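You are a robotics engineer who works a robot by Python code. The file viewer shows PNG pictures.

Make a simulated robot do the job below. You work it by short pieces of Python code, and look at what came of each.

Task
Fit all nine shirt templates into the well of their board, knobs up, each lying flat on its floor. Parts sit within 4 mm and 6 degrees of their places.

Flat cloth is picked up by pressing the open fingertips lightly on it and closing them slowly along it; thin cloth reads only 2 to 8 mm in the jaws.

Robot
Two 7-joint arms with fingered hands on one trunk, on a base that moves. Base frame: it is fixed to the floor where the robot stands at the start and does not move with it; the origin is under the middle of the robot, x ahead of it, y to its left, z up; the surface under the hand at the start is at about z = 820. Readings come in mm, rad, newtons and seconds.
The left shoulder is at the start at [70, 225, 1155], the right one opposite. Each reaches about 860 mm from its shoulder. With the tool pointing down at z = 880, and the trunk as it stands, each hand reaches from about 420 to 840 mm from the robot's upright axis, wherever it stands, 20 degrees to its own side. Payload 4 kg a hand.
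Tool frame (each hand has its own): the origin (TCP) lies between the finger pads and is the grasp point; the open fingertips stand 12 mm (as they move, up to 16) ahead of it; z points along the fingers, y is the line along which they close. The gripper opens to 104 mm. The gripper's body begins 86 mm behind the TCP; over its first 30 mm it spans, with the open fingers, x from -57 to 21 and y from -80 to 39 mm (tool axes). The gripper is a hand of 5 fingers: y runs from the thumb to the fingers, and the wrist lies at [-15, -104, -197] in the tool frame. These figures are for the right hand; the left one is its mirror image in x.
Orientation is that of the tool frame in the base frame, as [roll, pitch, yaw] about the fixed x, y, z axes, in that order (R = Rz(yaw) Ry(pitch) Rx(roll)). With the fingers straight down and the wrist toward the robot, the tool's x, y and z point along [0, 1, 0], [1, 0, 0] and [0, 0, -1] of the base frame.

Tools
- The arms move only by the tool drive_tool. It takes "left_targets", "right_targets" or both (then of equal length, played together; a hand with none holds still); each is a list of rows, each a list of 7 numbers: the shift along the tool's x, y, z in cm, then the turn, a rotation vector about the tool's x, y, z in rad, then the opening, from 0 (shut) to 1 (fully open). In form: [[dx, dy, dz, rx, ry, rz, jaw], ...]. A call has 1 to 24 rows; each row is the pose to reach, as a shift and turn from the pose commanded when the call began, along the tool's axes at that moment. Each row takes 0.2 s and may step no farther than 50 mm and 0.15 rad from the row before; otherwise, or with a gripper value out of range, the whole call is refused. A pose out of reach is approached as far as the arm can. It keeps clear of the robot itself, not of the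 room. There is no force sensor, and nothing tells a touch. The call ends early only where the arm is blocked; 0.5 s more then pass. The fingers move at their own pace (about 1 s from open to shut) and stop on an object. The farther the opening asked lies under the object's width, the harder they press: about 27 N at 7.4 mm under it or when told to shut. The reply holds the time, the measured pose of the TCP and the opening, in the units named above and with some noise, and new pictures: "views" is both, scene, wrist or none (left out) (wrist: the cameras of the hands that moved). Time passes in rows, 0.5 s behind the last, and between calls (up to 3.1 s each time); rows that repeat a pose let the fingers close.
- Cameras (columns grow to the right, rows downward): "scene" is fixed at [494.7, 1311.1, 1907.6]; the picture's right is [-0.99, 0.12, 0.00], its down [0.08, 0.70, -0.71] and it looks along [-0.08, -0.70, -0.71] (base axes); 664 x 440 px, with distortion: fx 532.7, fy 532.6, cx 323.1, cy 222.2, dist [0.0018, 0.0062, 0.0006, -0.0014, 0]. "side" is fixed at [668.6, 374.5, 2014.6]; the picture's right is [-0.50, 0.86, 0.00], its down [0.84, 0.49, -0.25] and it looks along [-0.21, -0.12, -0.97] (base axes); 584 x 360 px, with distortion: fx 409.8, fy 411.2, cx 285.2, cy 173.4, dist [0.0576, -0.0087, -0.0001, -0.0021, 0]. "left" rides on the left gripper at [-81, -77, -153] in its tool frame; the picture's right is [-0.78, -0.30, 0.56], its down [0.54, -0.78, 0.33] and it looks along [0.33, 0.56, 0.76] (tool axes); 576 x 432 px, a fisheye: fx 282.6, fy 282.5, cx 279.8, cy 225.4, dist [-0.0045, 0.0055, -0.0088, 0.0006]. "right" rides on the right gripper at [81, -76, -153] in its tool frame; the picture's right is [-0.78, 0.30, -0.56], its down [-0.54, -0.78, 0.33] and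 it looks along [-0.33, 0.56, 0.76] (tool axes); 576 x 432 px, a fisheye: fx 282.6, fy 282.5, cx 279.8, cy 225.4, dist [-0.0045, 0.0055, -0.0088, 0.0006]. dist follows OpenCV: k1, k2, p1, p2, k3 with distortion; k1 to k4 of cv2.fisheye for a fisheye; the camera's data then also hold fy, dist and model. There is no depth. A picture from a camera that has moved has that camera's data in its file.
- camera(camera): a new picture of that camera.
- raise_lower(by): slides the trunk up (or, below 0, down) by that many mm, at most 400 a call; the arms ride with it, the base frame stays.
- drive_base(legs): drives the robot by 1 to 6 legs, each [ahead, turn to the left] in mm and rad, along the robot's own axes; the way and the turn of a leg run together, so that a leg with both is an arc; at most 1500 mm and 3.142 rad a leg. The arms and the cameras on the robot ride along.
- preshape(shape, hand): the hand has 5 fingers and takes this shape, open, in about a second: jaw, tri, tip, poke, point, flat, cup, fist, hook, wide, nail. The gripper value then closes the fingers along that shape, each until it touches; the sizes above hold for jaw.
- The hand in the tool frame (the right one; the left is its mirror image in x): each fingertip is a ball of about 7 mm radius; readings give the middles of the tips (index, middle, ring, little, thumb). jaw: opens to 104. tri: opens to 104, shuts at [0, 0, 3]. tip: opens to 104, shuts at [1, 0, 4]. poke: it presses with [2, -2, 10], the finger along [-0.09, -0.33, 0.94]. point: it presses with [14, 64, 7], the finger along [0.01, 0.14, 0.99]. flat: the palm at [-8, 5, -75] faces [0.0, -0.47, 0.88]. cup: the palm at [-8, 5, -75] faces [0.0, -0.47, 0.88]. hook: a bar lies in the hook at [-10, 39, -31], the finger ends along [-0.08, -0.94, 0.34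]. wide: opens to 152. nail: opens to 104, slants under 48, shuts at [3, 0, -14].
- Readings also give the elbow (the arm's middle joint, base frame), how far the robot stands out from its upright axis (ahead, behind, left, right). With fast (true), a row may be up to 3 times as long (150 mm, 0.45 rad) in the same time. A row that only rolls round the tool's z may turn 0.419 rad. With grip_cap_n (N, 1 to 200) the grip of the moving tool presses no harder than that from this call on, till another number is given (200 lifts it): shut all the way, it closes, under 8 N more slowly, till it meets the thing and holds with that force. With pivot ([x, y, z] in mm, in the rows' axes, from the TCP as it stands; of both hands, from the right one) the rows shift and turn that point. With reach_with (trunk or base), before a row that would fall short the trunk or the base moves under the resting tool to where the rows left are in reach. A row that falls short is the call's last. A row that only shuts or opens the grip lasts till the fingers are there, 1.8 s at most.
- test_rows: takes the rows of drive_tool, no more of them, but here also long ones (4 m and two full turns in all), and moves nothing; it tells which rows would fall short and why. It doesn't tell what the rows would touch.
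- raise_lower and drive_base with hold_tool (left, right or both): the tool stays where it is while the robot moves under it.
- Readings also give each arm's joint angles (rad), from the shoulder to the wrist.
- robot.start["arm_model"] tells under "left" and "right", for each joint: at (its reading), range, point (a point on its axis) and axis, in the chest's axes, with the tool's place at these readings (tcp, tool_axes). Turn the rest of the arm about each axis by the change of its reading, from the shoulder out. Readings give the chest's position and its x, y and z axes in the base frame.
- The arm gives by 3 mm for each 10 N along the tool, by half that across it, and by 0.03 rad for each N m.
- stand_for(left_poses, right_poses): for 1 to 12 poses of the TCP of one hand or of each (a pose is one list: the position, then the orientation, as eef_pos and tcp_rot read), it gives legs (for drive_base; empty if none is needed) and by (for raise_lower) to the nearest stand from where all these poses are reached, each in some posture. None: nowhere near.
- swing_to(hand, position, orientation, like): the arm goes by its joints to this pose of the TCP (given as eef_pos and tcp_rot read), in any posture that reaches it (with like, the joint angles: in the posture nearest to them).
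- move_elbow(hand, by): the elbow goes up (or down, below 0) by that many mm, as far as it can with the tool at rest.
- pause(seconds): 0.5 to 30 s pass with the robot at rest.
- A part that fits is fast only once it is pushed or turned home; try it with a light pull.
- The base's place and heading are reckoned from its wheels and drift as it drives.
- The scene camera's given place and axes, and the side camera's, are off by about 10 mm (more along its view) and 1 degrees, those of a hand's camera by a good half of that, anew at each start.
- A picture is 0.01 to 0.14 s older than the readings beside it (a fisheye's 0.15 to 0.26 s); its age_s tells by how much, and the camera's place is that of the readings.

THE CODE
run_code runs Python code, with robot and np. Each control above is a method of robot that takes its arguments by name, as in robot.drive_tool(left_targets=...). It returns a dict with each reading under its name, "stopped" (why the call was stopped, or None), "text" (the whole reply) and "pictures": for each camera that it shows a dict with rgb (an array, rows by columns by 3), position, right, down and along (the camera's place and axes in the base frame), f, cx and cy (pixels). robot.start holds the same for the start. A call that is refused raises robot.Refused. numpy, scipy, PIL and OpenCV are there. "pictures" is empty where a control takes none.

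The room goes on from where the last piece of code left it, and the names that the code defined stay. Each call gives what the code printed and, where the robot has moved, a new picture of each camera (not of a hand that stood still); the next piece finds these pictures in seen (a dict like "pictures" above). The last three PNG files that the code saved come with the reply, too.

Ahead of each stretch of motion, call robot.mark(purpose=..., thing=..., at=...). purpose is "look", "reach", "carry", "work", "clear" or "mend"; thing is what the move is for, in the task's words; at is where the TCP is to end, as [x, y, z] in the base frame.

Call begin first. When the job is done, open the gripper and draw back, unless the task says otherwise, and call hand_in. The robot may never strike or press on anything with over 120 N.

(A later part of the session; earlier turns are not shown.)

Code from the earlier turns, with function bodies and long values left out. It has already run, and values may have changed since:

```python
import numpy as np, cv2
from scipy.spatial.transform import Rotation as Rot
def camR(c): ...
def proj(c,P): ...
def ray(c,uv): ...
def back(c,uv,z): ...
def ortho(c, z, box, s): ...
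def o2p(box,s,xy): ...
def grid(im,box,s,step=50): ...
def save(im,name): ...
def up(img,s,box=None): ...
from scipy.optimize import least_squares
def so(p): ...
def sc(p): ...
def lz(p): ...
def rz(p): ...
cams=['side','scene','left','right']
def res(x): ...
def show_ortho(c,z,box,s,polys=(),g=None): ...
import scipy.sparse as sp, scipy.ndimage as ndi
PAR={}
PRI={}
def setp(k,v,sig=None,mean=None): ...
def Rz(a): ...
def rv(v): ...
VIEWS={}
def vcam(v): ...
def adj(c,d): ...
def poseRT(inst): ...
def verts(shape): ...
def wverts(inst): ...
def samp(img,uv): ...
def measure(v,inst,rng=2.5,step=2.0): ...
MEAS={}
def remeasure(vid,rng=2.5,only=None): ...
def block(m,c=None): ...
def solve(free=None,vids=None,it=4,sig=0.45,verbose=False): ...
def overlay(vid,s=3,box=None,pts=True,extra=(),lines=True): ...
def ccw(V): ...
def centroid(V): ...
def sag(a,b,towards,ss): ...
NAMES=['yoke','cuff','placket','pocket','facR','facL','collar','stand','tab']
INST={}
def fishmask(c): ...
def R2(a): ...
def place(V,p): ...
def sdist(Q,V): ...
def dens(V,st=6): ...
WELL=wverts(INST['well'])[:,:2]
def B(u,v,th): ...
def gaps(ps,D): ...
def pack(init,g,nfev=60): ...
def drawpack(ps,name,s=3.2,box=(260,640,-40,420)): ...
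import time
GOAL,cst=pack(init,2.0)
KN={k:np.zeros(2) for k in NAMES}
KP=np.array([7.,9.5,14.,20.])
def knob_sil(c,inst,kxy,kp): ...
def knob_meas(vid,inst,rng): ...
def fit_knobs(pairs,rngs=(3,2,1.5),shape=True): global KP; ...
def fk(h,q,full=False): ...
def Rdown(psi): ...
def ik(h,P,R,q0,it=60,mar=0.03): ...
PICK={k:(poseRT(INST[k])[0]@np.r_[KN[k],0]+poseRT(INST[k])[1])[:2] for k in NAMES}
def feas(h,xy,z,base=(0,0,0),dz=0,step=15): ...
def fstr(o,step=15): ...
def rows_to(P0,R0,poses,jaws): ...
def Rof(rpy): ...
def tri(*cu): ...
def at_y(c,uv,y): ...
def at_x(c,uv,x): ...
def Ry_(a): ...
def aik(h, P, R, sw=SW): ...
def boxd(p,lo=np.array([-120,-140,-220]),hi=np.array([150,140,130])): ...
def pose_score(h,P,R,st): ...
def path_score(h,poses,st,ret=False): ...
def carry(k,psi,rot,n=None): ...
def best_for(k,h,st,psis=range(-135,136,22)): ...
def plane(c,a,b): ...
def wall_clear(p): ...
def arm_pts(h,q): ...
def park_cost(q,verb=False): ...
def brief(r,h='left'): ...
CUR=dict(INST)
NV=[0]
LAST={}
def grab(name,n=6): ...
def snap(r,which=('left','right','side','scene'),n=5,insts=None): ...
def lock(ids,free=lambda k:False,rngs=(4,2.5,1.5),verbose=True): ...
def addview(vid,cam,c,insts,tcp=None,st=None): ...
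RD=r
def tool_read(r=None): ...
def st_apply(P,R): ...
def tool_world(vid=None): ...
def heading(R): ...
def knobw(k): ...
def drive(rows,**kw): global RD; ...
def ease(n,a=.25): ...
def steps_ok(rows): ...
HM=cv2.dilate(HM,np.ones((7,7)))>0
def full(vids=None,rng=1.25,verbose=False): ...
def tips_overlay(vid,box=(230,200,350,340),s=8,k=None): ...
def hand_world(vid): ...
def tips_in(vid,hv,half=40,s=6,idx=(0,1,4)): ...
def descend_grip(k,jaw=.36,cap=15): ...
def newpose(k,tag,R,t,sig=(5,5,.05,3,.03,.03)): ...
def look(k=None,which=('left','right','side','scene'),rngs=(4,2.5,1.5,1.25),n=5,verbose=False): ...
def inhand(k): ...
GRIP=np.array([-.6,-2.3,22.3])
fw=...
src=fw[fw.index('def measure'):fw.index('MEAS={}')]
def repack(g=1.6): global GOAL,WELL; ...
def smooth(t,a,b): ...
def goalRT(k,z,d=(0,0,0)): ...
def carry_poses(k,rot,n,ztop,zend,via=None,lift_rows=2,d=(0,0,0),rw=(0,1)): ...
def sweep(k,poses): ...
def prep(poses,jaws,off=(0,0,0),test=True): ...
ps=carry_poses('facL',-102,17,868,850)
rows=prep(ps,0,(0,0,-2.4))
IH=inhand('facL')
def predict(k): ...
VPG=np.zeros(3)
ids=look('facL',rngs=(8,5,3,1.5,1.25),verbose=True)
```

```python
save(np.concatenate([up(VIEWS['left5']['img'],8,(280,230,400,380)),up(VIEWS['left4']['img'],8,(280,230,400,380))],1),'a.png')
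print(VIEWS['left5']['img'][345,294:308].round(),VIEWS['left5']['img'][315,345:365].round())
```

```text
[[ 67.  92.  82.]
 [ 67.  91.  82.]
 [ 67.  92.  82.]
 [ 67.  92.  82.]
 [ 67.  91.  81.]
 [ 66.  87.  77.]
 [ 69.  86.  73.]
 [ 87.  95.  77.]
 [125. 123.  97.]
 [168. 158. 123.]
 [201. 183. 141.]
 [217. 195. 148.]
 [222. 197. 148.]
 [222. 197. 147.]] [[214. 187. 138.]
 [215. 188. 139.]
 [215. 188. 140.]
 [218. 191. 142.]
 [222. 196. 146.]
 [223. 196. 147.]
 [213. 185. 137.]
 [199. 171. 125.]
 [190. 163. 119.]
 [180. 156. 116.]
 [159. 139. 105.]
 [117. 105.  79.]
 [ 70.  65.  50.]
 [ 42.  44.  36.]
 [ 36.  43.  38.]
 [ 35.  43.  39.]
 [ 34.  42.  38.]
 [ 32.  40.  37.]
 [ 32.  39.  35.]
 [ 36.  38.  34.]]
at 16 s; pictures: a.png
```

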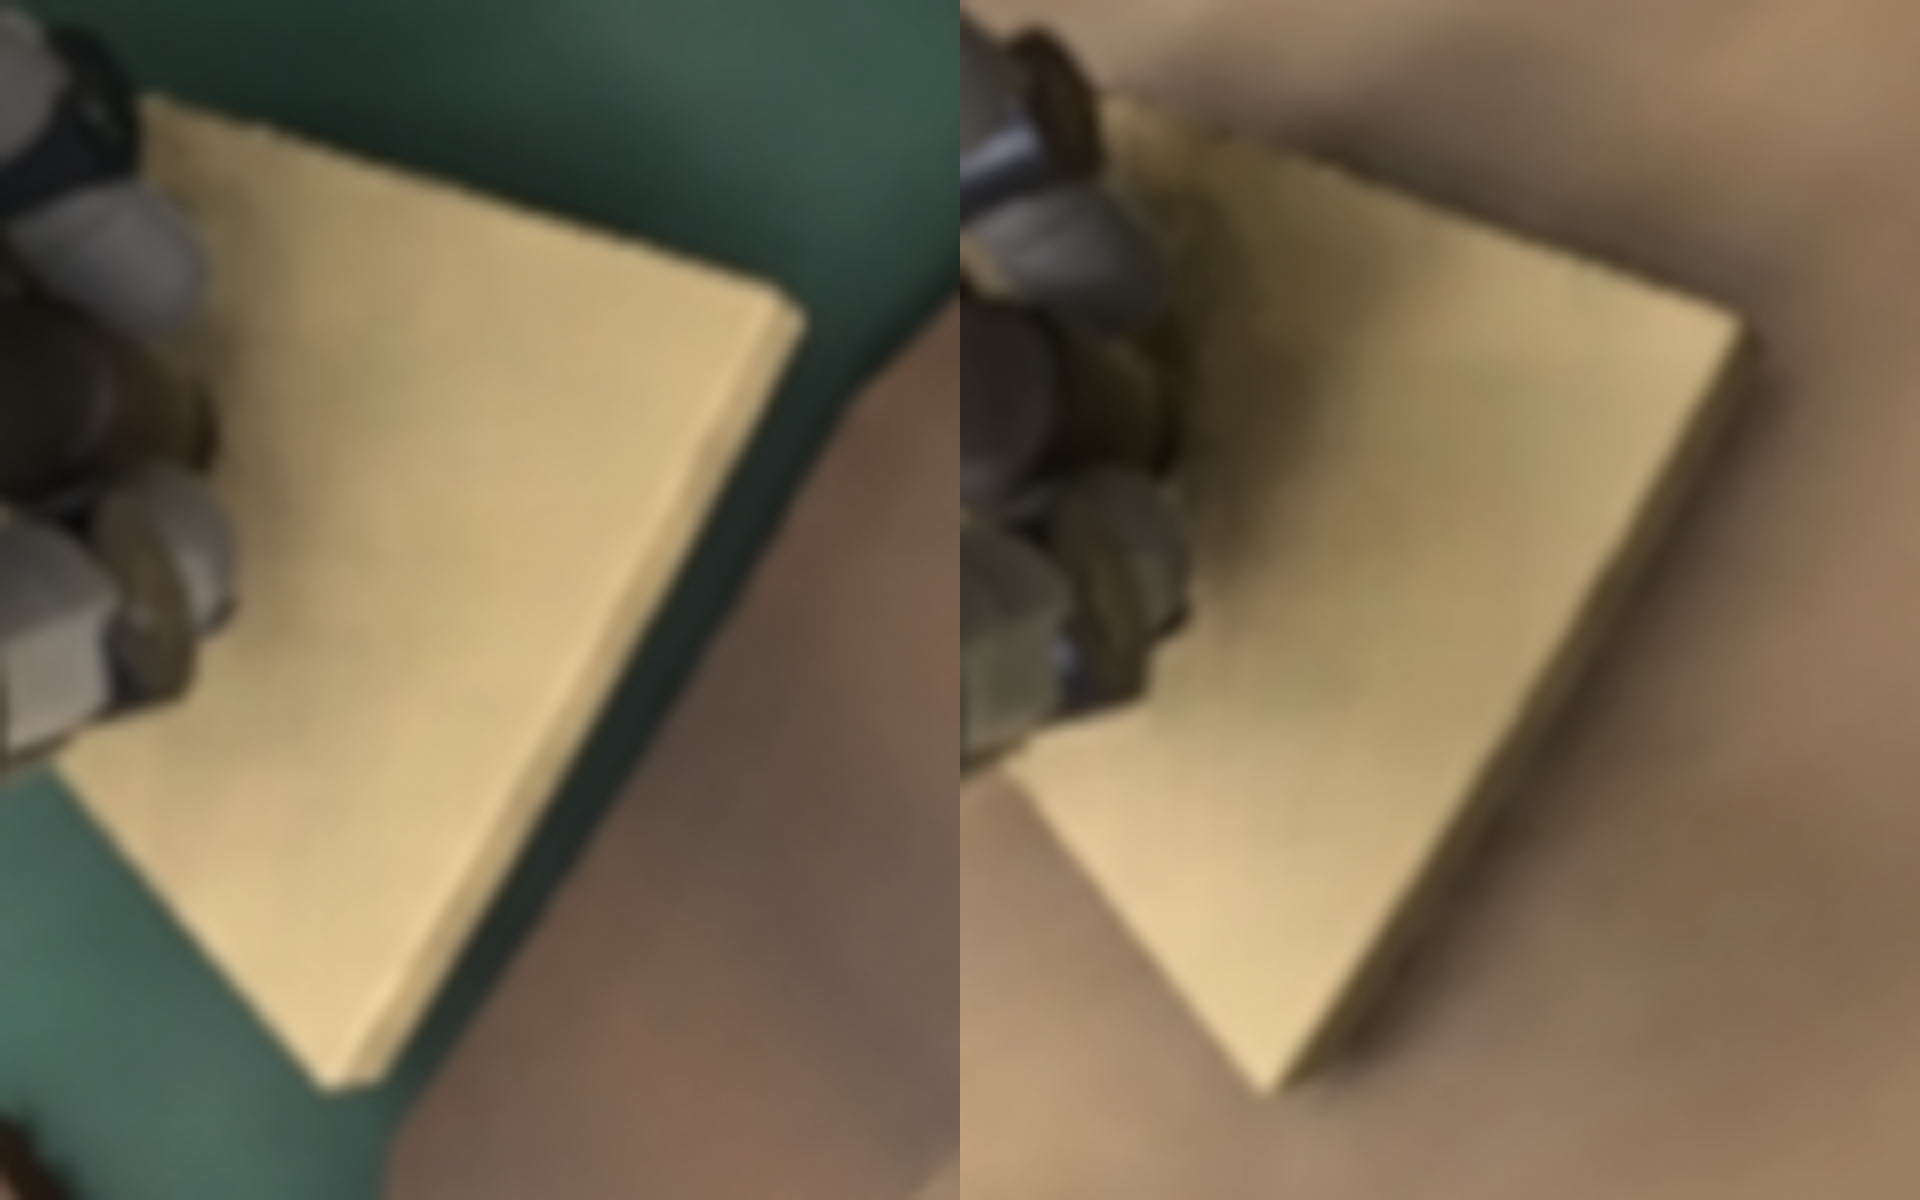

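```python
ms2='''
from scipy.special import ndtr
THK=8.0; BLUR={'left':1.05,'right':1.0,'side':.75,'scene':.75}
def edge_samples(c,W,step=2.0):
    n=len(W);E=[];Tt=[]; Q=proj(c,W)
    for i in range(n):
        a,b=W[i],W[(i+1)%n]; L=np.linalg.norm(Q[(i+1)%n]-Q[i])
        d0=W[i]-W[i-1]; d1=b-a; d2=W[(i+2)%n]-b
        def mg(p,q):
            cs=p@q/np.linalg.norm(p)/np.linalg.norm(q); return 0.6 if cs>0.8 else (1.8 if cs>0.3 else 2.6)
        m0,m1=mg(d0,d1),mg(d1,d2)
        if L<m0+m1+0.5 or L>1500: continue
        k=max(1,int((L-m0-m1)/step)+1); E+=[i]*k; Tt+=list((m0+(np.arange(k)+.5)/k*(L-m0-m1))/L)
    return np.array(E,int),np.array(Tt)
def hidden(c,P,inst,insts):
    # points hidden by, or seen right beside, higher pieces and knobs
    q=proj(c,P); bad=np.zeros(len(P),bool); near=np.full(len(P),99.)
    for o in insts:
        if o[0]=='well': continue
        R,t=poseRT(o)
        if (t-c['position'])@c['along']<=0: continue
        if np.linalg.norm(P[:,:2]-t[:2],axis=1).min()<90: bad|=sdist(q,knob_sil(c,o,KN[o[0]],KP))<2
        if o==inst: continue
        Wo=wverts(o)
        if np.linalg.norm(P[:,None,:2]-dens(Wo,30)[None,:,:2],axis=2).min()>70: continue
        Wd=dens(Wo,25); d=sdist(q,proj(c,Wd))
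        if t[2]>P[:,2].mean()+2.5:
            d=np.minimum(d,sdist(q,proj(c,Wd-R[:,2]*THK))); bad|=d<3
        near=np.minimum(near,d)
    return bad,near
def measure(v,inst,rng=2.5,step=2.0):
    c=vcam(v); W=wverts(inst); n=len(W); img=v['img']; H,Wd=img.shape[:2]
    E,Tt=edge_samples(c,W,step)
    if not len(E): return None
    A=W[E];B=W[(E+1)%n]; P=A+(B-A)*Tt[:,None]; q=proj(c,P)
    ok=(q[:,0]>5)&(q[:,0]<Wd-6)&(q[:,1]>5)&(q[:,1]<H-6)&(((P-c['position'])@c['along'])>0)
    if v.get('mask') is not None:
        qi=np.clip(q.round().astype(int),0,[Wd-1,H-1]); ok&=~v['mask'][qi[:,1],qi[:,0]]
    if not ok.any(): return None
    bad,near=hidden(c,P,inst,v['insts']); ok&=~bad
    if not ok.any(): return None
    E,Tt,A,B,P,q,near=[a[ok] for a in(E,Tt,A,B,P,q,near)]
    d=(B-A)/np.linalg.norm(B-A,axis=1)[:,None]; out=np.cross(d,[0,0,1.])
    tg=proj(c,P+d*.5)-q; tg/=np.linalg.norm(tg,axis=1)[:,None]
    nn=np.c_[tg[:,1],-tg[:,0]]; nn*=np.sign(np.sum(nn*(proj(c,P+out*.5)-q),1))[:,None]
    facing=np.sum(out*(c['position']-P),1)/np.linalg.norm(c['position']-P,axis=1)
    well=inst[0]=='well'
    D=np.zeros(len(P)) if well else np.clip(np.sum(nn*(proj(c,P-poseRT(inst)[0][:,2]*THK)-q),1),0,9)
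    ds=0.25; s=np.arange(-rng-3.5-D.max(),rng+3.51+2*D.max(),ds)
    uv=q[:,None]+nn[:,None]*s[None,:,None]
    pr=(samp(img,uv)*2+samp(img,uv+tg[:,None]*.8)+samp(img,uv-tg[:,None]*.8))/4
    f=-(pr[...,0]-0.55*pr[...,1]) if well else (pr[...,0]+pr[...,1]+pr[...,2])/3
    g=-ndi.gaussian_filter1d(f,2.0,axis=1,order=1)/ds
    j=np.where((s[None]>=-rng)&(s[None]<=rng+D[:,None]),g,-1e9).argmax(1); I=np.arange(len(j))
    y0,y1,y2=g[I,j-1],g[I,j],g[I,j+1]
    off=s[j]+ds*0.5*(y0-y2)/(y0-2*y1+y2-1e-9); ok=(y1>=y0)&(y1>=y2); w=np.ones(len(j))
    cream=lambda k:(k[:,0]>95)&(k[:,0]>=k[:,1]-6)&(k[:,1]>0.8*k[:,0])&((k[:,0]-k[:,2]>22)|(k[:,0]>240))
    brown=lambda k:(k[:,0]>k[:,1]*1.12)&(k[:,0]>k[:,2]*1.2)&(k[:,0]>35)
    green=lambda k:(k[:,1]>k[:,0]*1.08)&(k[:,1]>k[:,2]*1.02)
    ci=pr[I,j-8]; co=pr[I,j+8]; co2=pr[I,j+11]
    if well:
        ok&=(y1>3)&brown(co)&(co2[:,0]<175)&(green(ci)|(ci.max(1)<55))&(pr[I,j-11][:,0]<110)&(near>3.5)
    else:
        ok&=(y1>7)&cream(ci)
        if v['cam']!='left': ok&=(co2[:,0]>co2[:,2]*1.2)|green(co2)
        w[near<3.0+D]=0.1
        sg=BLUR[v['cam']]
        for i in np.where(ok&(D>.15))[0]:
            m=(s>off[i]-D[i]-2.5)&(s<off[i]+D[i]+2.5); ss=s[m]; ff=f[i,m]
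            os_=np.linspace(off[i]-D[i]-.4,off[i]+.4,int(D[i]*12)+12)
            a=ndtr((os_[:,None]-ss)/sg); b=ndtr((os_[:,None]+D[i]-ss)/sg); X=np.stack([a,b-a,1-b],2)
            pw=0.25; X=np.concatenate([X,np.broadcast_to(np.array([-.66,1,0])*pw,(len(os_),1,3))],1); y=np.r_[ff,0]
            co_=np.linalg.solve(np.transpose(X,(0,2,1))@X,(np.transpose(X,(0,2,1))@y)[...,None])
            e=np.sum(((X@co_)[...,0]-y)**2,1)+1e3*np.maximum(0,co_[:,1,0]-.95*co_[:,0,0]); k=e.argmin(); off[i]=os_[k]
            if D[i]<3: w[i]*=1/(1+(D[i]/.7)**2)
            else: w[i]*=.4
    if ok.sum()==0: return None
    return dict(v=v['id'],inst=inst,E=E[ok],T=Tt[ok],n=nn[ok],q=(q+nn*off[:,None])[ok],facing=facing[ok],g=y1[ok],w=w[ok],D=D[ok],near=near[ok])
'''
exec(ms2); open('ms2.py','w').write(ms2)
src=fw[fw.index('def solve'):fw.index('def overlay')].replace("acc(r,J,1/(1+(r/0.35)**2)/sig**2)","acc(r,J,m.get('w',1)/(1+(r/RS)**2)/sig**2)").replace("verbose=False):","verbose=False,RS=.35):"); exec(src); open('solve.py','w').write(src)
def lock(ids,free=lambda k:False,rngs=(4,2.5,1.5),verbose=True):
    for rng in rngs:
        for v in ids: remeasure(v,rng)
        sd=solve(lambda k:k in['vp_'+v for v in ids] or free(k),ids,it=3,verbose=verbose and rng==rngs[-1],RS=max(.35,rng/4))
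    return sd
# thickness from the two corners seen in left5
c=vcam(VIEWS['left5']); W=wverts(CUR['facL'])
for i,(a,b) in [(0,((328,1090),(382,1080))),(1,((777,290),(806,322)))]:
    ua=(np.array(a)+.5)/8-.5+[280,230]; ub=(np.array(b)+.5)/8-.5+[280,230]; X=back(c,ua,850); print([ (t,(proj(c,X-[0,0,t])-ub).round(1)) for t in (5,6,8,10)])
# well depth
def wall_depth(vid):
    v=VIEWS[vid]; c=vcam(v); m=MEAS[vid,INST['well']]; W=wverts(INST['well']); P=W[m['E']]*(1-m['T'][:,None])+W[(m['E']+1)%len(W)]*m['T'][:,None]
    k=np.sum(m['n']*(proj(c,P-[0,0,1])-proj(c,P)),1); sel=k<-.35; s=np.arange(1.5,12,.25)
    pr=samp(v['img'],m['q'][sel][:,None]-m['n'][sel][:,None]*s[None,:,None]); f=pr[...,1]-.6*pr[...,0]
    g=ndi.gaussian_filter1d(f,2,axis=1,order=1); d=s[g.argmax(1)]/-k[sel]; print(vid,sel.sum(),np.percentile(d,[25,50,75]))
for v in ['left3','left4','left5']: wall_depth(v)
```

```text
[(5, array([-3.6,  0.6])), (6, array([-3. ,  0.4])), (8, array([-1.8,  0.2])), (10, array([-0.7, -0.1]))]
[(5, array([-1.8, -2.5])), (6, array([-1.4, -2.2])), (8, array([-0.7, -1.6])), (10, array([-0., -1.]))]
left3 77 [8.566 8.677 8.917]
left4 72 [8.64  8.874 9.11 ]
left5 92 [8.64  8.89  9.391]
at 16 s; pictures: none, as the robot has not moved
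```

```python
def thick(vid,k):
    v=VIEWS[vid]; c=vcam(v); inst=[i for i in v['insts'] if i[0]==k][0]; W=wverts(inst); E,Tt=edge_samples(c,W); A=W[E];B=W[(E+1)%len(W)];P=A+(B-A)*Tt[:,None]; q=proj(c,P)
    d=(B-A)/np.linalg.norm(B-A,axis=1)[:,None]; tg=proj(c,P+d*.5)-q; tg/=np.linalg.norm(tg,axis=1)[:,None]; nn=np.c_[tg[:,1],-tg[:,0]]; nn*=np.sign(np.sum(nn*(proj(c,P+np.cross(d,[0,0,1.])*.5)-q),1))[:,None]
    kk=np.sum(nn*(proj(c,P-[0,0,10])-q),1)/10; qi=np.clip(q.astype(int),0,[575,431]); sel=(kk>.33)&~v['mask'][qi[:,1],qi[:,0]]; out=[]
    for i in np.where(sel)[0]:
        s=np.arange(-8,11,.25); f=samp(v['img'],(q[i]+nn[i]*s[:,None])[None])[0].mean(1); g=-ndi.gaussian_filter1d(f,1.5,order=1)
        pk=[j for j in range(1,len(s)-1) if g[j]>g[j-1] and g[j]>=g[j+1]]; pk=sorted(pk,key=lambda j:-g[j])[:2]
        if len(pk)==2 and g[pk[1]]>.8: out.append(abs(s[pk[0]]-s[pk[1]])/kk[i])
    print(vid,k,len(out),np.percentile(out,[25,50,75]) if out else '')
for v,k in [('left5','facL'),('left4','facL'),('left3','placket'),('left3','cuff'),('left4','placket'),('left5','pocket'),('left5','facR')]: thick(v,k)
THK=10.0
PAR[CUR['facL'][1]][:]=PRI[CUR['facL'][1]][0]+[-2.5,-3,0.03,0,0,0]
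lock(ids,lambda q:q==CUR['facL'][1],(5,3,1.5))
for _ in range(2): sd=full(list(VIEWS),1.5)
sd=full(verbose=True)
for k in PAR:
    if k[:3] in('cam','zt','zr','st1','bia') or k.startswith('vp_left') or 'facL' in k: print(k,PAR[k],sd[k])
print(inhand('facL')[2])
save(overlay('left5',5,(200,180,450,420)),'a.png')
```

```text
left5 facL 55 [ 9.681  9.937 10.25 ]
left4 facL 45 [8.08  8.206 8.653]
left3 placket 40 [ 7.081 11.199 12.418]
left3 cuff 8 [15.608 15.89  15.986]
left4 placket 42 [ 7.291 10.499 11.219]
left5 pocket 14 [12.29  12.81  15.318]
left5 facR 12 [7.149 7.768 7.974]
left5 559 mad 0.144 out 0.03
right5 607 mad 0.155 out 0.05
side5 772 mad 0.114 out 0.01
scene5 744 mad 0.132 out 0.04
side0 807 mad 0.095 out 0.00
scene0 772 mad 0.101 out 0.01
left0 919 mad 0.096 out 0.01
right0 649 mad 0.124 out 0.02
left1 920 mad 0.093 out 0.01
right1 672 mad 0.106 out 0.00
side1 820 mad 0.095 out 0.00
scene1 770 mad 0.103 out 0.01
left2 936 mad 0.090 out 0.01
right2 668 mad 0.099 out 0.00
left3 627 mad 0.103 out 0.00
right3 633 mad 0.107 out 0.02
side3 813 mad 0.093 out 0.00
scene3 762 mad 0.108 out 0.02
left4 569 mad 0.096 out 0.02
right4 632 mad 0.114 out 0.02
side4 800 mad 0.092 out 0.01
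scene4 755 mad 0.111 out 0.02
left5 560 mad 0.109 out 0.00
right5 605 mad 0.133 out 0.04
side5 769 mad 0.093 out 0.00
scene5 737 mad 0.110 out 0.03
zt [823.919] [1.388]
zr [835.714] [1.386]
v_facL [-65.076   5.402 -23.261 -57.851  64.069  18.361  53.127  48.693] [0.749 1.068 0.992 0.813 0.8   0.972 0.917 0.911]
p0_facL [366.177 504.461  -0.008  -0.     -0.     -0.   ] [1.283 1.211 0.011 0.001 0.    0.   ]
cam_side [-0.654  6.546  4.754  0.001 -0.015 -0.002] [1.837 1.872 1.85  0.001 0.001 0.004]
bias_side [0.003 0.359] [0.035 0.062]
bias_side_w [0.068 0.024] [0.046 0.064]
cam_scene [-6.859  7.41  -3.445 -0.011  0.011 -0.004] [3.849 1.387 2.034 0.    0.003 0.003]
bias_scene [0.023 0.411] [0.038 0.07 ]
bias_scene_w [ 0.043 -0.06 ] [0.048 0.075]
cam_left [-2.999 -2.391 -0.755 -0.001  0.    -0.005] [1.037 0.901 1.189 0.002 0.002 0.003]
bias_left [0.228 0.208] [0.053 0.089]
bias_left_w [-0.159 -0.035] [0.072 0.097]
cam_right [-1.811  0.8    1.469 -0.001  0.004  0.001] [1.244 1.281 1.335 0.002 0.002 0.003]
bias_right [0.058 0.32 ] [0.045 0.082]
bias_right_w [-0.109  0.099] [0.058 0.077]
vp_left0 [-1.233 -0.851 -0.531 -0.001  0.002 -0.   ] [0.723 0.704 0.512 0.001 0.001 0.001]
vp_left1 [ 0.169  0.173  0.555  0.     0.001 -0.   ] [0.723 0.704 0.512 0.001 0.001 0.001]
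st1 [-1.506 -0.652  0.002] [0.784 0.753 0.001]
vp_left2 [ 1.112  0.828 -1.037  0.     0.002 -0.001] [0.63  0.614 0.512 0.001 0.001 0.001]
vp_left3 [-0.273  0.36   0.274  0.    -0.002 -0.001] [0.621 0.608 0.503 0.001 0.001 0.001]
p4_facL [363.192 504.014  -0.004 823.89   -0.     -0.001] [1.288 1.214 0.012 1.41  0.012 0.008]
vp_left4 [ 0.101 -0.066  0.431  0.001  0.    -0.001] [0.624 0.609 0.512 0.001 0.001 0.001]
p5_facL [377.286 297.082  -1.741 851.316   0.017   0.004] [1.223 1.218 0.012 1.441 0.013 0.015]
vp_left5 [-0.399 -0.42   0.791 -0.003  0.002  0.004] [1.095 1.096 0.509 0.001 0.001 0.001]
[-1.022  0.552 21.108]
at 16 s; pictures: a.png
```

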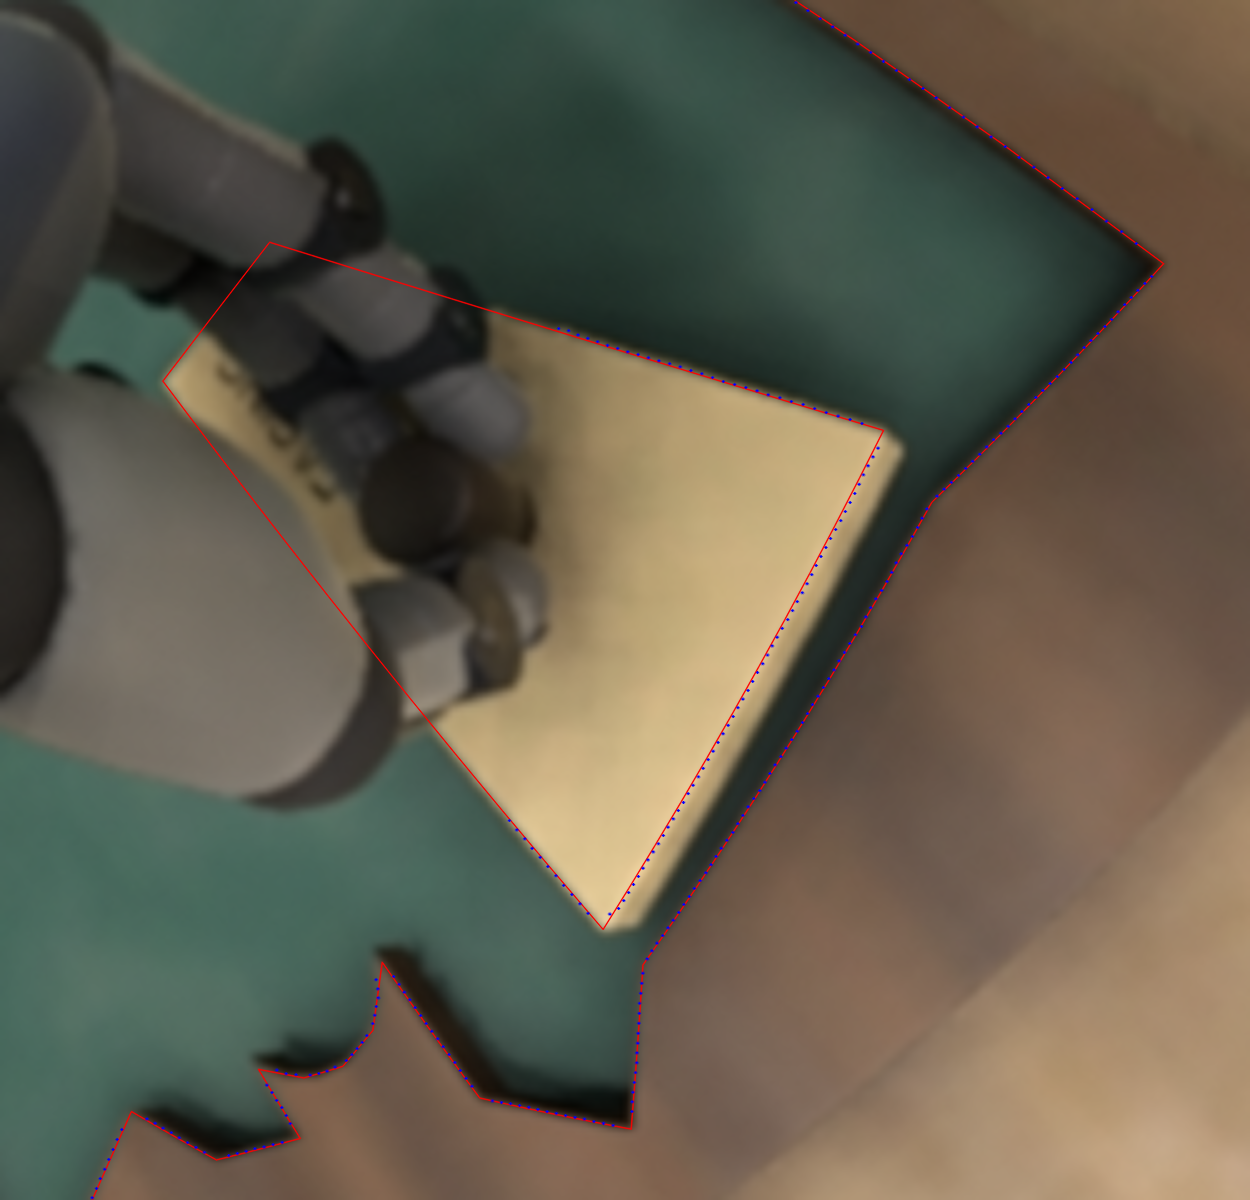

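```python
ms3=ms2.replace("f=-(pr[...,0]-0.55*pr[...,1]) if well else (pr[...,0]+pr[...,1]+pr[...,2])/3",
 "pl=255*(np.maximum(pr,0)/255)**GAM; f=-(pl[...,0]-0.55**GAM*pl[...,1]) if well else pl.mean(2); f=f*(255/np.maximum(20,np.abs(f[:,np.abs(s)<=rng+2.5]).max(1)))[:,None]**(1-1/GAM)/GAM**.5")
ms3=ms3.replace("np.array([-.66,1,0])","np.array([-.62**GAM,1,0])").replace("THK=8.0;","THK=9.5;")
exec(ms3); open('ms3.py','w').write(ms3)
import copy
for GAM in (1.0,1.6,2.2):
    t=time.time(); full(list(VIEWS),1.5)
    rr={c:np.concatenate([block(m)[0] for m in MEAS.values() if VIEWS[m['v']]['cam']==c]) for c in cams}
    print(GAM,{c:(len(v),round(1.48*np.median(np.abs(v)),3)) for c,v in rr.items()},{k[5:]:PAR[k].round(2).tolist() for k in PAR if k[:4]=='bias'},round(time.time()-t))
    V=verts('facL'); print(np.linalg.norm(np.roll(V,-1,0)-V,axis=1), PAR['p5_facL'])
```

```text
1.0 {'side': (4015, np.float64(0.091)), 'scene': (3808, np.float64(0.103)), 'left': (4533, np.float64(0.096)), 'right': (3853, np.float64(0.108))} {'side': [-0.0, 0.38], 'side_w': [0.06, 0.04], 'scene': [0.02, 0.4], 'scene_w': [0.03, -0.04], 'left': [0.22, 0.2], 'left_w': [-0.16, -0.05], 'right': [0.06, 0.31], 'right_w': [-0.11, 0.1]} 7
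[ 75.823 115.891  32.268 125.899] [377.226 297.282  -1.741 851.469   0.015   0.003]
1.6 {'side': (4009, np.float64(0.088)), 'scene': (3811, np.float64(0.102)), 'left': (4517, np.float64(0.092)), 'right': (3835, np.float64(0.099))} {'side': [-0.05, 0.35], 'side_w': [0.12, 0.06], 'scene': [-0.04, 0.39], 'scene_w': [0.12, -0.02], 'left': [0.12, 0.2], 'left_w': [0.0, -0.05], 'right': [-0.01, 0.31], 'right_w': [0.03, 0.14]} 8
[ 75.636 115.746  32.256 125.748] [377.429 297.456  -1.74  851.478   0.015   0.005]
2.2 {'side': (3988, np.float64(0.087)), 'scene': (3797, np.float64(0.105)), 'left': (4498, np.float64(0.095)), 'right': (3828, np.float64(0.097))} {'side': [-0.1, 0.35], 'side_w': [0.17, 0.07], 'scene': [-0.09, 0.39], 'scene_w': [0.22, -0.05], 'left': [0.05, 0.18], 'left_w': [0.12, -0.04], 'right': [-0.07, 0.3], 'right_w': [0.13, 0.15]} 7
[ 75.476 115.662  32.217 125.633] [377.58  297.567  -1.739 851.54    0.013   0.008]
at 16 s; pictures: none, as the robot has not moved
```

```python
GAM=1.6
ms4=ms3.replace("for i in np.where(ok&(D>.15))[0]:","""jb=np.minimum(len(s)-1,j+10); Af=f[I,np.maximum(0,j-8-(D*4).astype(int))]; Cf=f[I,jb]; sm=ok&(D>.05)&(D<2.5)
        fr=np.clip((.55**GAM*Af-Cf)/np.maximum(1,Af-Cf),0,1); off=np.where(sm,off-D*fr,off); w=np.where(sm,w/(1+(D*(.3+fr)/.5)**2),w)
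        for i in np.where(ok&(D>=2.5))[0]:""")
exec(ms4); open('ms4.py','w').write(ms4)
HMC=np.zeros((432,576),np.uint8)
cv2.fillPoly(HMC,[(np.array([(0,740),(130,690),(200,712),(340,545),(460,462),(520,445),(560,470),(650,520),(680,520),(700,575),(740,590),(770,660),(775,760),(755,800),(700,815),(680,845),(640,860),(490,825),(470,870),(390,980),(385,1080),(0,1080)])/2.5).round().astype(np.int32)],1)
cv2.fillPoly(HMC,[(np.array([(570,603),(600,610),(640,665),(680,715),(668,738),(640,690),(560,640),(535,625),(545,598)])/2.5).round().astype(np.int32)],0)
HMC=cv2.dilate(HMC,np.ones((5,5)))>0
FM=VIEWS['left0']['mask'].copy()
for v in ('left4','left5'): VIEWS[v]['mask']=FM|HMC
def look(k=None,which=('left','right','side','scene'),rngs=(4,2.5,1.5,1.25),n=5,verbose=False):
    ids=snap(RD,which,n); VIEWS[LAST['left']]['mask']=FM|(HMC if RD['left_gripper_width']<20 else HM)
    sd=lock(ids,lambda q:k is not None and q==CUR[k][1],rngs,verbose)
    if k: print(k,'pose',PAR[CUR[k][1]],'sd',sd[CUR[k][1]],'n',{v:len(MEAS[v,CUR[k]]['E']) for v in ids if (v,CUR[k]) in MEAS})
    print('vp',PAR['vp_'+LAST['left']]); return ids
for _ in range(2): sd=full(list(VIEWS),1.5)
rr={c:np.concatenate([block(m)[0] for m in MEAS.values() if VIEWS[m['v']]['cam']==c]) for c in cams}
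print({c:(len(v),round(1.48*np.median(np.abs(v)),3)) for c,v in rr.items()},{k[5:]:PAR[k].round(2).tolist() for k in PAR if k[:4]=='bias'})
d=wverts(INST['well'])[:,:2].mean(0)-WELL.mean(0)
for k in GOAL: GOAL[k][:2]+=d
repack(1.6); drawpack(GOAL,'a.png')
print(PAR['p5_facL'],GOAL['facL'],PAR['zr'],PAR['zt'],inhand('facL')[2])
```

```text
{'side': (4007, np.float64(0.087)), 'scene': (3820, np.float64(0.107)), 'left': (4581, np.float64(0.101)), 'right': (3838, np.float64(0.094))} {'side': [-0.09, 0.02], 'side_w': [0.13, 0.01], 'scene': [-0.08, 0.11], 'scene_w': [0.17, -0.14], 'left': [0.09, 0.09], 'left_w': [-0.04, -0.0], 'right': [0.01, -0.05], 'right_w': [0.01, 0.19]}
yoke-well 0.42; pocket-well 56.19; pocket-yoke 0.28; pocket-stand 1.38; pocket-tab 1.35; collar-well 0.90; collar-stand 2.06; stand-well 0.75; stand-tab 2.03; cuff-well 0.79; cuff-pocket 1.33; cuff-stand 1.46; cuff-facR 1.54; placket-well 0.89; placket-pocket 1.30; placket-tab 1.58; tab-well 1.12; facL-well 1.42; facL-yoke 1.55; facL-pocket 1.42; facL-placket 1.57; facR-well 1.11; facR-yoke 1.44; facR-pocket 1.02
[377.409 297.568  -1.74  851.415   0.016   0.008] [379.751 301.564  -1.783] [835.898] [824.036] [-1.208  0.22  21.231]
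at 16 s; pictures: a.png
```

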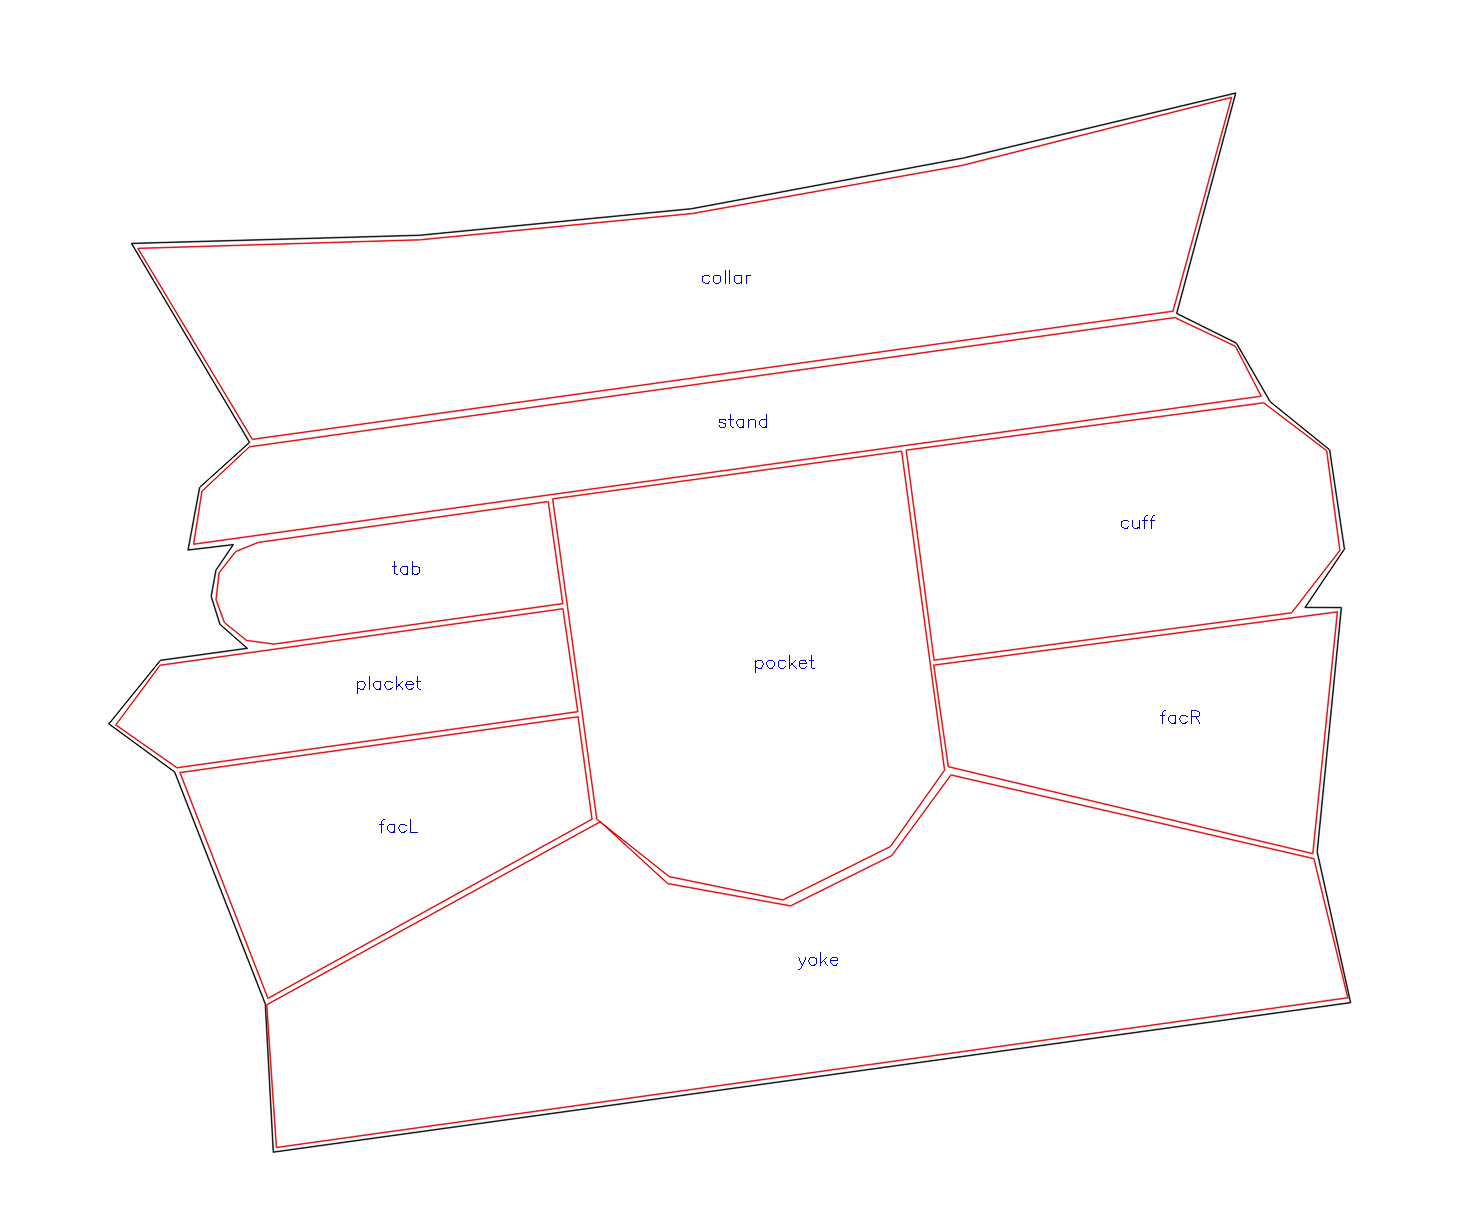

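```python
def pack(init,g,nfev=60,gw=None,fixed={}):
    ks=[k for k in init if k not in fixed]; D={k:dens(verts(k),10) for k in init}; gw=gw or g-.4
    def f(x):
        ps={k:x[3*i:3*i+3]*[1,1,.01] for i,k in enumerate(ks)}; ps.update(fixed)
        return np.r_[np.concatenate([np.maximum(0,(gw if kk[1]=='well' else g)-v) for kk,v in gaps(ps,D).items()]),(x-x0)*1e-2]
    x0=np.concatenate([init[k]*[1,1,100] for k in ks]); s=least_squares(f,x0,max_nfev=nfev)
    o={k:s.x[3*i:3*i+3]*[1,1,.01] for i,k in enumerate(ks)}; o.update(fixed); return {k:o[k] for k in init},s.cost
repack(2.1); print(GOAL['facL'])
def wrap(a): return (a+np.pi)%(2*np.pi)-np.pi
def correct(k,z,d=(0,0,0),level=0.,prof=((1,.25),(1,.65),(1,1)),jaw=0,go=True):
    P,R=tool_world(); Rp,t=poseRT(CUR[k]); p=PAR[CUR[k][1]]; g=GOAL[k]+d
    da=wrap(g[2]-p[2]); w=np.array([-p[4]*level,-p[5]*level,da]); dt=np.r_[g[:2]-t[:2],z-t[2]]; print('correct',dt,'deg',np.degrees(w))
    poses=[(t+dt*[a,a,b]+rv(w*a)@(P-t),rv(w*a)@R) for a,b in prof]
    rows=rows_to(P,R,poses,[jaw]*len(poses))
    if not go: return rows
    global IH,VPG; IH=inhand(k); VPG=PAR['vp_'+LAST['left']][:3].copy(); VW=PAR['vp_'+LAST['left']][3:].copy()
    drive(rows); Pn,Rn=tool_read(); Pn,Rn=st_apply(Pn+VPG,rv(VW)@Rn); newpose(k,NV[0]+1,Rn@IH[0],Pn+Rn@IH[1],(1.5,1.5,.02,1.,.015,.015))
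def report(k):
    p=PAR[CUR[k][1]]; e=p[:3]-GOAL[k]; e[2]=np.degrees(wrap(e[2])); W=wverts(CUR[k])
    ps={l:PAR[CUR[l][1]][:3] for l in DONE+[k]}; G=gaps(ps,{l:dens(verts(l),4) for l in ps})
    print(k,'err',e.round(2),'ztop %.1f (%.1f..%.1f)'%(p[3],W[:,2].min(),W[:,2].max()),'knob in hand',inhand(k)[2].round(1),'gaps',{b:round(min(v.min(),G.get((b,a),v).min()),2) for (a,b),v in G.items() if a==k})
DONE=[]
correct('facL',837.3); ids=look('facL',rngs=(2.5,1.5,1.25)); report('facL')
save(overlay(ids[0],5,(200,180,450,420)),'a.png')
```

```text
yoke-well 0.35; pocket-well 56.02; pocket-yoke 0.44; pocket-stand 1.74; pocket-tab 1.62; collar-well 0.85; collar-stand 1.98; stand-well 0.69; stand-tab 1.86; cuff-well 0.32; cuff-pocket 1.58; cuff-stand 1.84; cuff-facR 1.84; placket-well 0.54; placket-pocket 1.66; placket-tab 1.88; tab-well 0.78; facL-well 1.05; facL-yoke 1.83; facL-pocket 1.68; facL-placket 1.88; facR-well 0.82; facR-yoke 1.77; facR-pocket 1.12
[379.537 301.812  -1.785]
correct [  2.127   4.245 -14.115] deg [-0.    -0.    -2.553]
t 17.3 stop None | pos [382.4, 309.2, 857.7] rot [-3.135, 0.005, -0.251] w 10.3 | q [-0.026, 0.766, -0.192, 1.826, 1.384, -1.613, -1.576] el [117.0, 457.5, 1064.5] | trunk [73.7, 4.0, 1303.3] base [72.9, -0.4, 0.092]
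["left joints allow a turn about the tool's z of: [2.967, -2.094]"]
facL pose [380.028 302.603  -1.788 837.667   0.016   0.003] sd [0.088 0.123 0.002 0.234 0.004 0.008] n {'left6': 115, 'right6': 29, 'side6': 10, 'scene6': 32}
vp [ 1.525 -0.818  2.508 -0.001  0.    -0.001]
facL err [ 0.49  0.79 -0.21] ztop 837.7 (836.6..838.6) knob in hand [-2.1  1.5 22.5] gaps {'well': np.float64(0.36)}
at 17 s; pictures: scene, left, side, a.png
```

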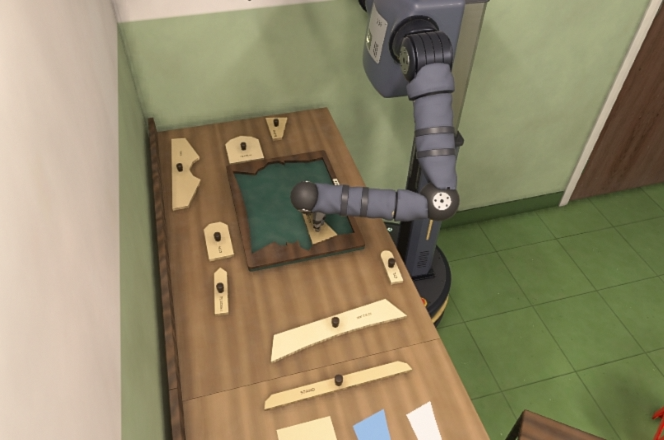

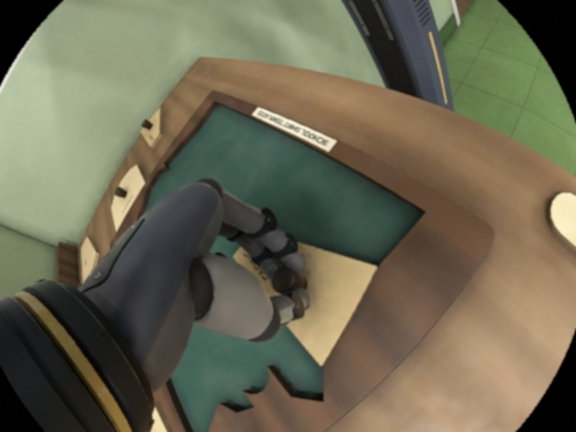

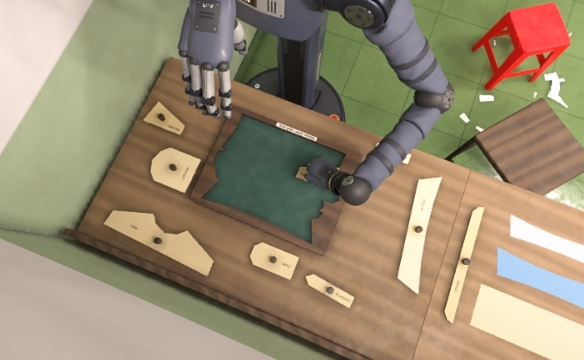

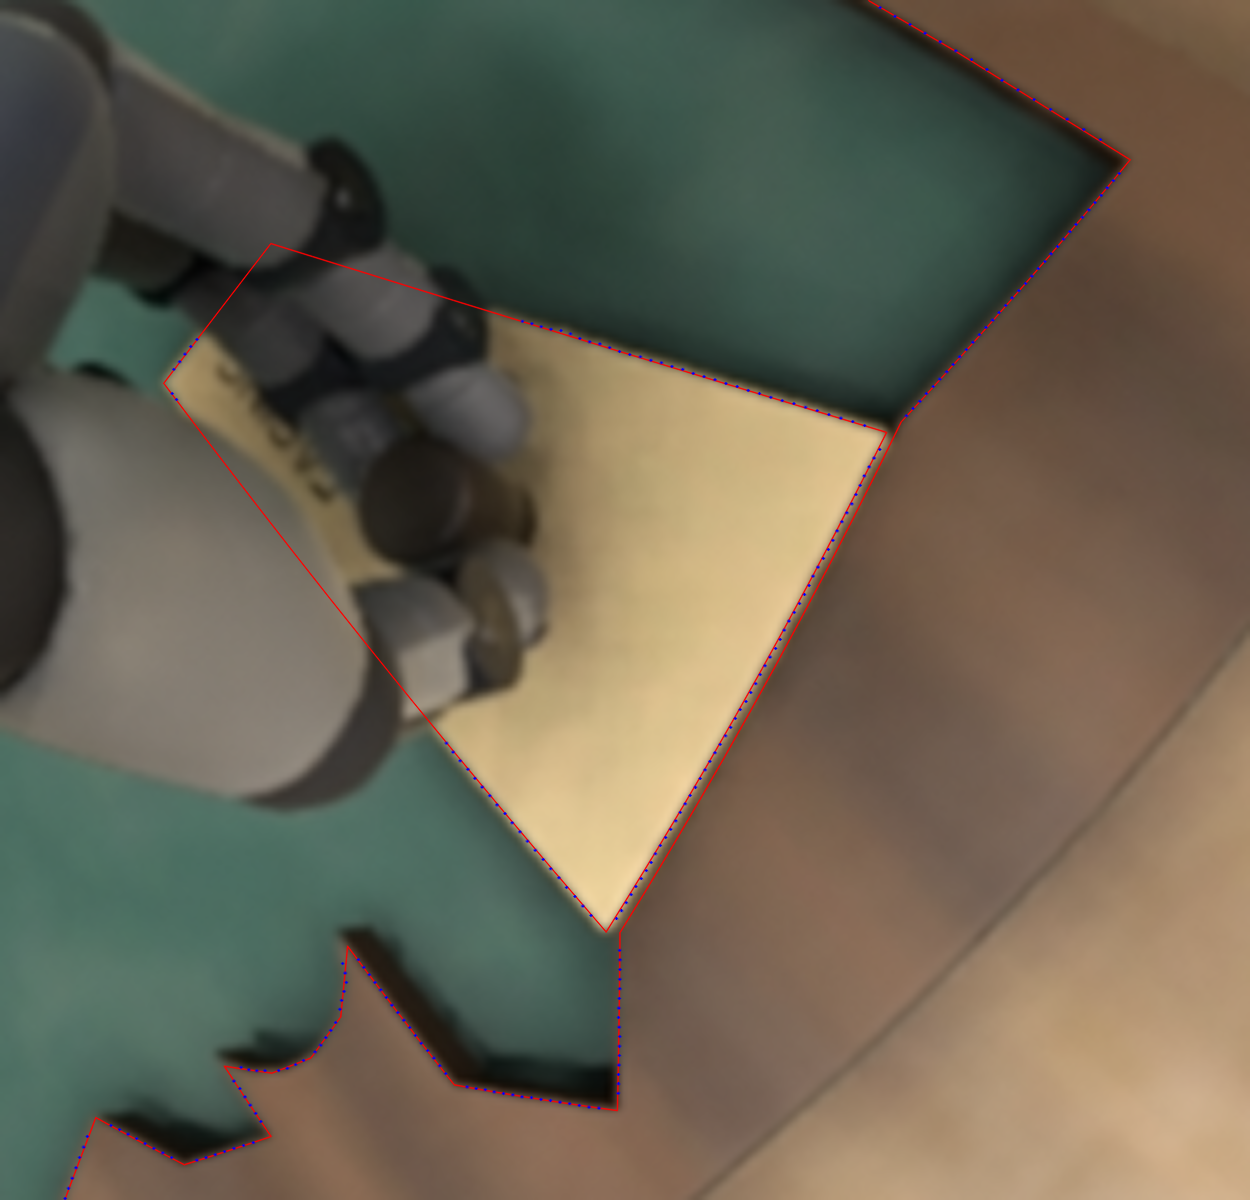

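```python
for vid,v in VIEWS.items():
    if v['cam']=='left':
        P,R=tool_read(v['r']); c=v['c']; M=camR(c)@R
        if vid=='left0': M0=M
        print(vid,R.T@(c['position']-P),Rot.from_matrix(M0.T@M).as_rotvec()*1000,c['age_s'],PAR['vp_'+vid][:3],PAR['vp_'+vid][3:]*1000)
print(robot.camera(camera='left')['text']); print(seen['left']['position'],VIEWS['left6']['c']['position'])
print(open('now.json').read()[:1500])
```

```text
left0 [ -80.713  -77.126 -151.474] [0. 0. 0.] 0.158 [-1.209 -0.896 -0.712] [-0.36   1.374 -0.205]
left1 [ -81.515  -78.478 -152.494] [-0.326  1.036 -0.163] 0.177 [0.197 0.112 0.373] [0.592 0.839 0.031]
left2 [ -81.457  -77.603 -152.214] [ 0.007 -0.262 -1.05 ] 0.183 [ 0.935  0.644 -1.187] [ 0.517  1.765 -0.61 ]
left3 [ -81.76   -76.603 -151.915] [-2.824  0.529 -1.241] 0.162 [-0.178  0.478  0.396] [-0.137 -1.032 -1.619]
left4 [ -81.355  -77.27  -151.183] [-1.816 -1.39  -0.269] 0.167 [0.118 0.069 0.573] [ 0.321  0.407 -1.136]
left5 [ -82.93   -76.591 -152.278] [-3.72  -0.213  1.223] 0.167 [-0.381 -0.432  1.011] [-2.819  1.848  3.868]
left6 [ -83.718  -75.73  -150.487] [-0.167 -1.492  0.052] 0.163 [ 1.525 -0.818  2.508] [-1.325  0.345 -1.04 ]
taken
[ 320.6  402.2 1009.1] [ 320.6  402.2 1009.1]
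{"scene": "pics/171_scene", "right": "pics/171_right", "left": "pics/171_left", "side": "pics/171_side"}
at 17 s; pictures: none, as the robot has not moved
```

```python
MT=np.array([-81.3,-77.2,-152.2]); MR=M0@rv([-.001,0,-.0003])
def tool_nom(v):
    c=v['c']; R=camR(c).T@MR; return c['position']-R@MT,R
def tool_world(vid=None):
    v=VIEWS[vid or LAST['left']]; P,R=tool_nom(v); d=PAR['vp_'+v['id']]; Q=rv(d[3:])
    return st_apply(v['tcp']+Q@(P-v['tcp'])+d[:3],Q@R)
for vid,key in [('left4','p4_facL'),('left5','p5_facL'),('left6','p6_facL')]:
    P,R=tool_world(vid); Rp,t=poseRT(('facL',key,None)); print(vid,P,R.T@(Rp@np.r_[KN['facL'],0]+t-P),heading(R),Rot.from_matrix(R@Rdown(np.radians(heading(R))).T).as_rotvec(),'reading',st_apply(*tool_read(VIEWS[vid]['r']))[0])
def chain(wps,n=2):
    # wps: list of (pos, psi_deg unwrapped)
    P,R=tool_world(); a=(P,heading(R)+360*round((PSI-heading(R))/360)); out=[]
    for b in wps:
        m=max(1,int(np.ceil(abs(b[1]-a[1])/45)))
        for i in range(1,m+1): out.append((a[0]+(np.array(b[0])-a[0])*i/m,Rdown(np.radians(a[1]+(b[1]-a[1])*i/m))))
        a=(np.array(b[0]),b[1])
    rows=rows_to(P,R,out,[.36]*len(out)); return robot.test_rows(left_targets=[[float(x) for x in w] for w in rows])['text'].split('\nleft fingertips')[0]
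PSI=-104
PICK={k:knobw(k)[:2] if k not in('facL',) else PICK[k] for k in NAMES}; PLACE={k:place(KN[k][None],GOAL[k])[0] for k in NAMES}
P,R=tool_world()
def trial(k,psi,rot):
    return chain([(P+[0,0,45],PSI),(np.r_[PICK[k],880],psi),(np.r_[PICK[k],846],psi),(np.r_[PICK[k],900],psi),(np.r_[PLACE[k],900],psi+rot),(np.r_[PLACE[k],858],psi+rot)])
for psi in (0,15,30,45,60,75,90,105,120): print(psi,trial('stand',psi,89))
```

```text
left4 [358.838 502.854 845.207] [ 0.279  0.185 21.102] 0.2131510732436259 [-0.     0.001  0.   ] reading [358.917 502.628 845.6  ]
left5 [376.997 302.057 872.603] [ 0.268  0.207 21.116] -101.5744119117531 [0.004 0.003 0.   ] reading [378.842 302.26  871.7  ]
left6 [379.968 306.775 858.684] [ 0.043 -0.057 20.947] -104.32949989431499 [0.005 0.002 0.   ] reading [380.932 308.563 857.7  ]
0 left hand would fall short: row 8, 9 (row 8: joint 7 at its end (1 is at the shoulder); short by 30.0 mm and 0.559 rad; another posture of the arm reaches the last pose; with reach_with the robot looks for a place from which the rows are in reach)
15 left hand would fall short: row 8, 9 (row 8: joint 7 at its end (1 is at the shoulder); short by 13.0 mm and 0.262 rad; another posture of the arm reaches the last pose; with reach_with the robot looks for a place from which the rows are in reach)
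30 left hand would fall short: row 9 (row 9: joint 7 at its end (1 is at the shoulder); short by 36.0 mm and 0.017 rad; another posture of the arm reaches the last pose; with reach_with the robot looks for a place from which the rows are in reach)
45 left hand would fall short: row 8, 9 (row 8: joint 7 at its end (1 is at the shoulder); short by 101.0 mm and 1.902 rad; another posture of the arm reaches the last pose; with reach_with the robot looks for a place from which the rows are in reach)
60 left hand would fall short: row 8, 9 (row 8: joint 7 at its end (1 is at the shoulder); short by 79.0 mm and 1.518 rad; another posture of the arm reaches the last pose; with reach_with the robot looks for a place from which the rows are in reach)
75 left hand would fall short: row 8, 9 (row 8: joint 7 at its end (1 is at the shoulder); short by 61.0 mm and 1.169 rad; another posture of the arm reaches the last pose; with reach_with the robot looks for a place from which the rows are in reach)
90 left hand would fall short: row 6, 10, 11 (row 6: the arm is stretched; short by 63.0 mm and 3.787 rad; another posture of the arm reaches the last pose; with reach_with the robot looks for a place from which the rows are in reach)
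105 left hand would fall short: row 6, 10, 11 (row 6: joint 4 at its end (1 is at the shoulder); short by 61.0 mm and 3.56 rad; another posture of the arm reaches the last pose; with reach_with the robot looks for a place from which the rows are in reach)
120 left hand would fall short: row 6, 10, 11 (row 6: joint 4 at its end (1 is at the shoulder); short by 57.0 mm and 3.334 rad; another posture of the arm reaches the last pose; with reach_with the robot looks for a place from which the rows are in reach)
at 17 s; pictures: scene, side
```

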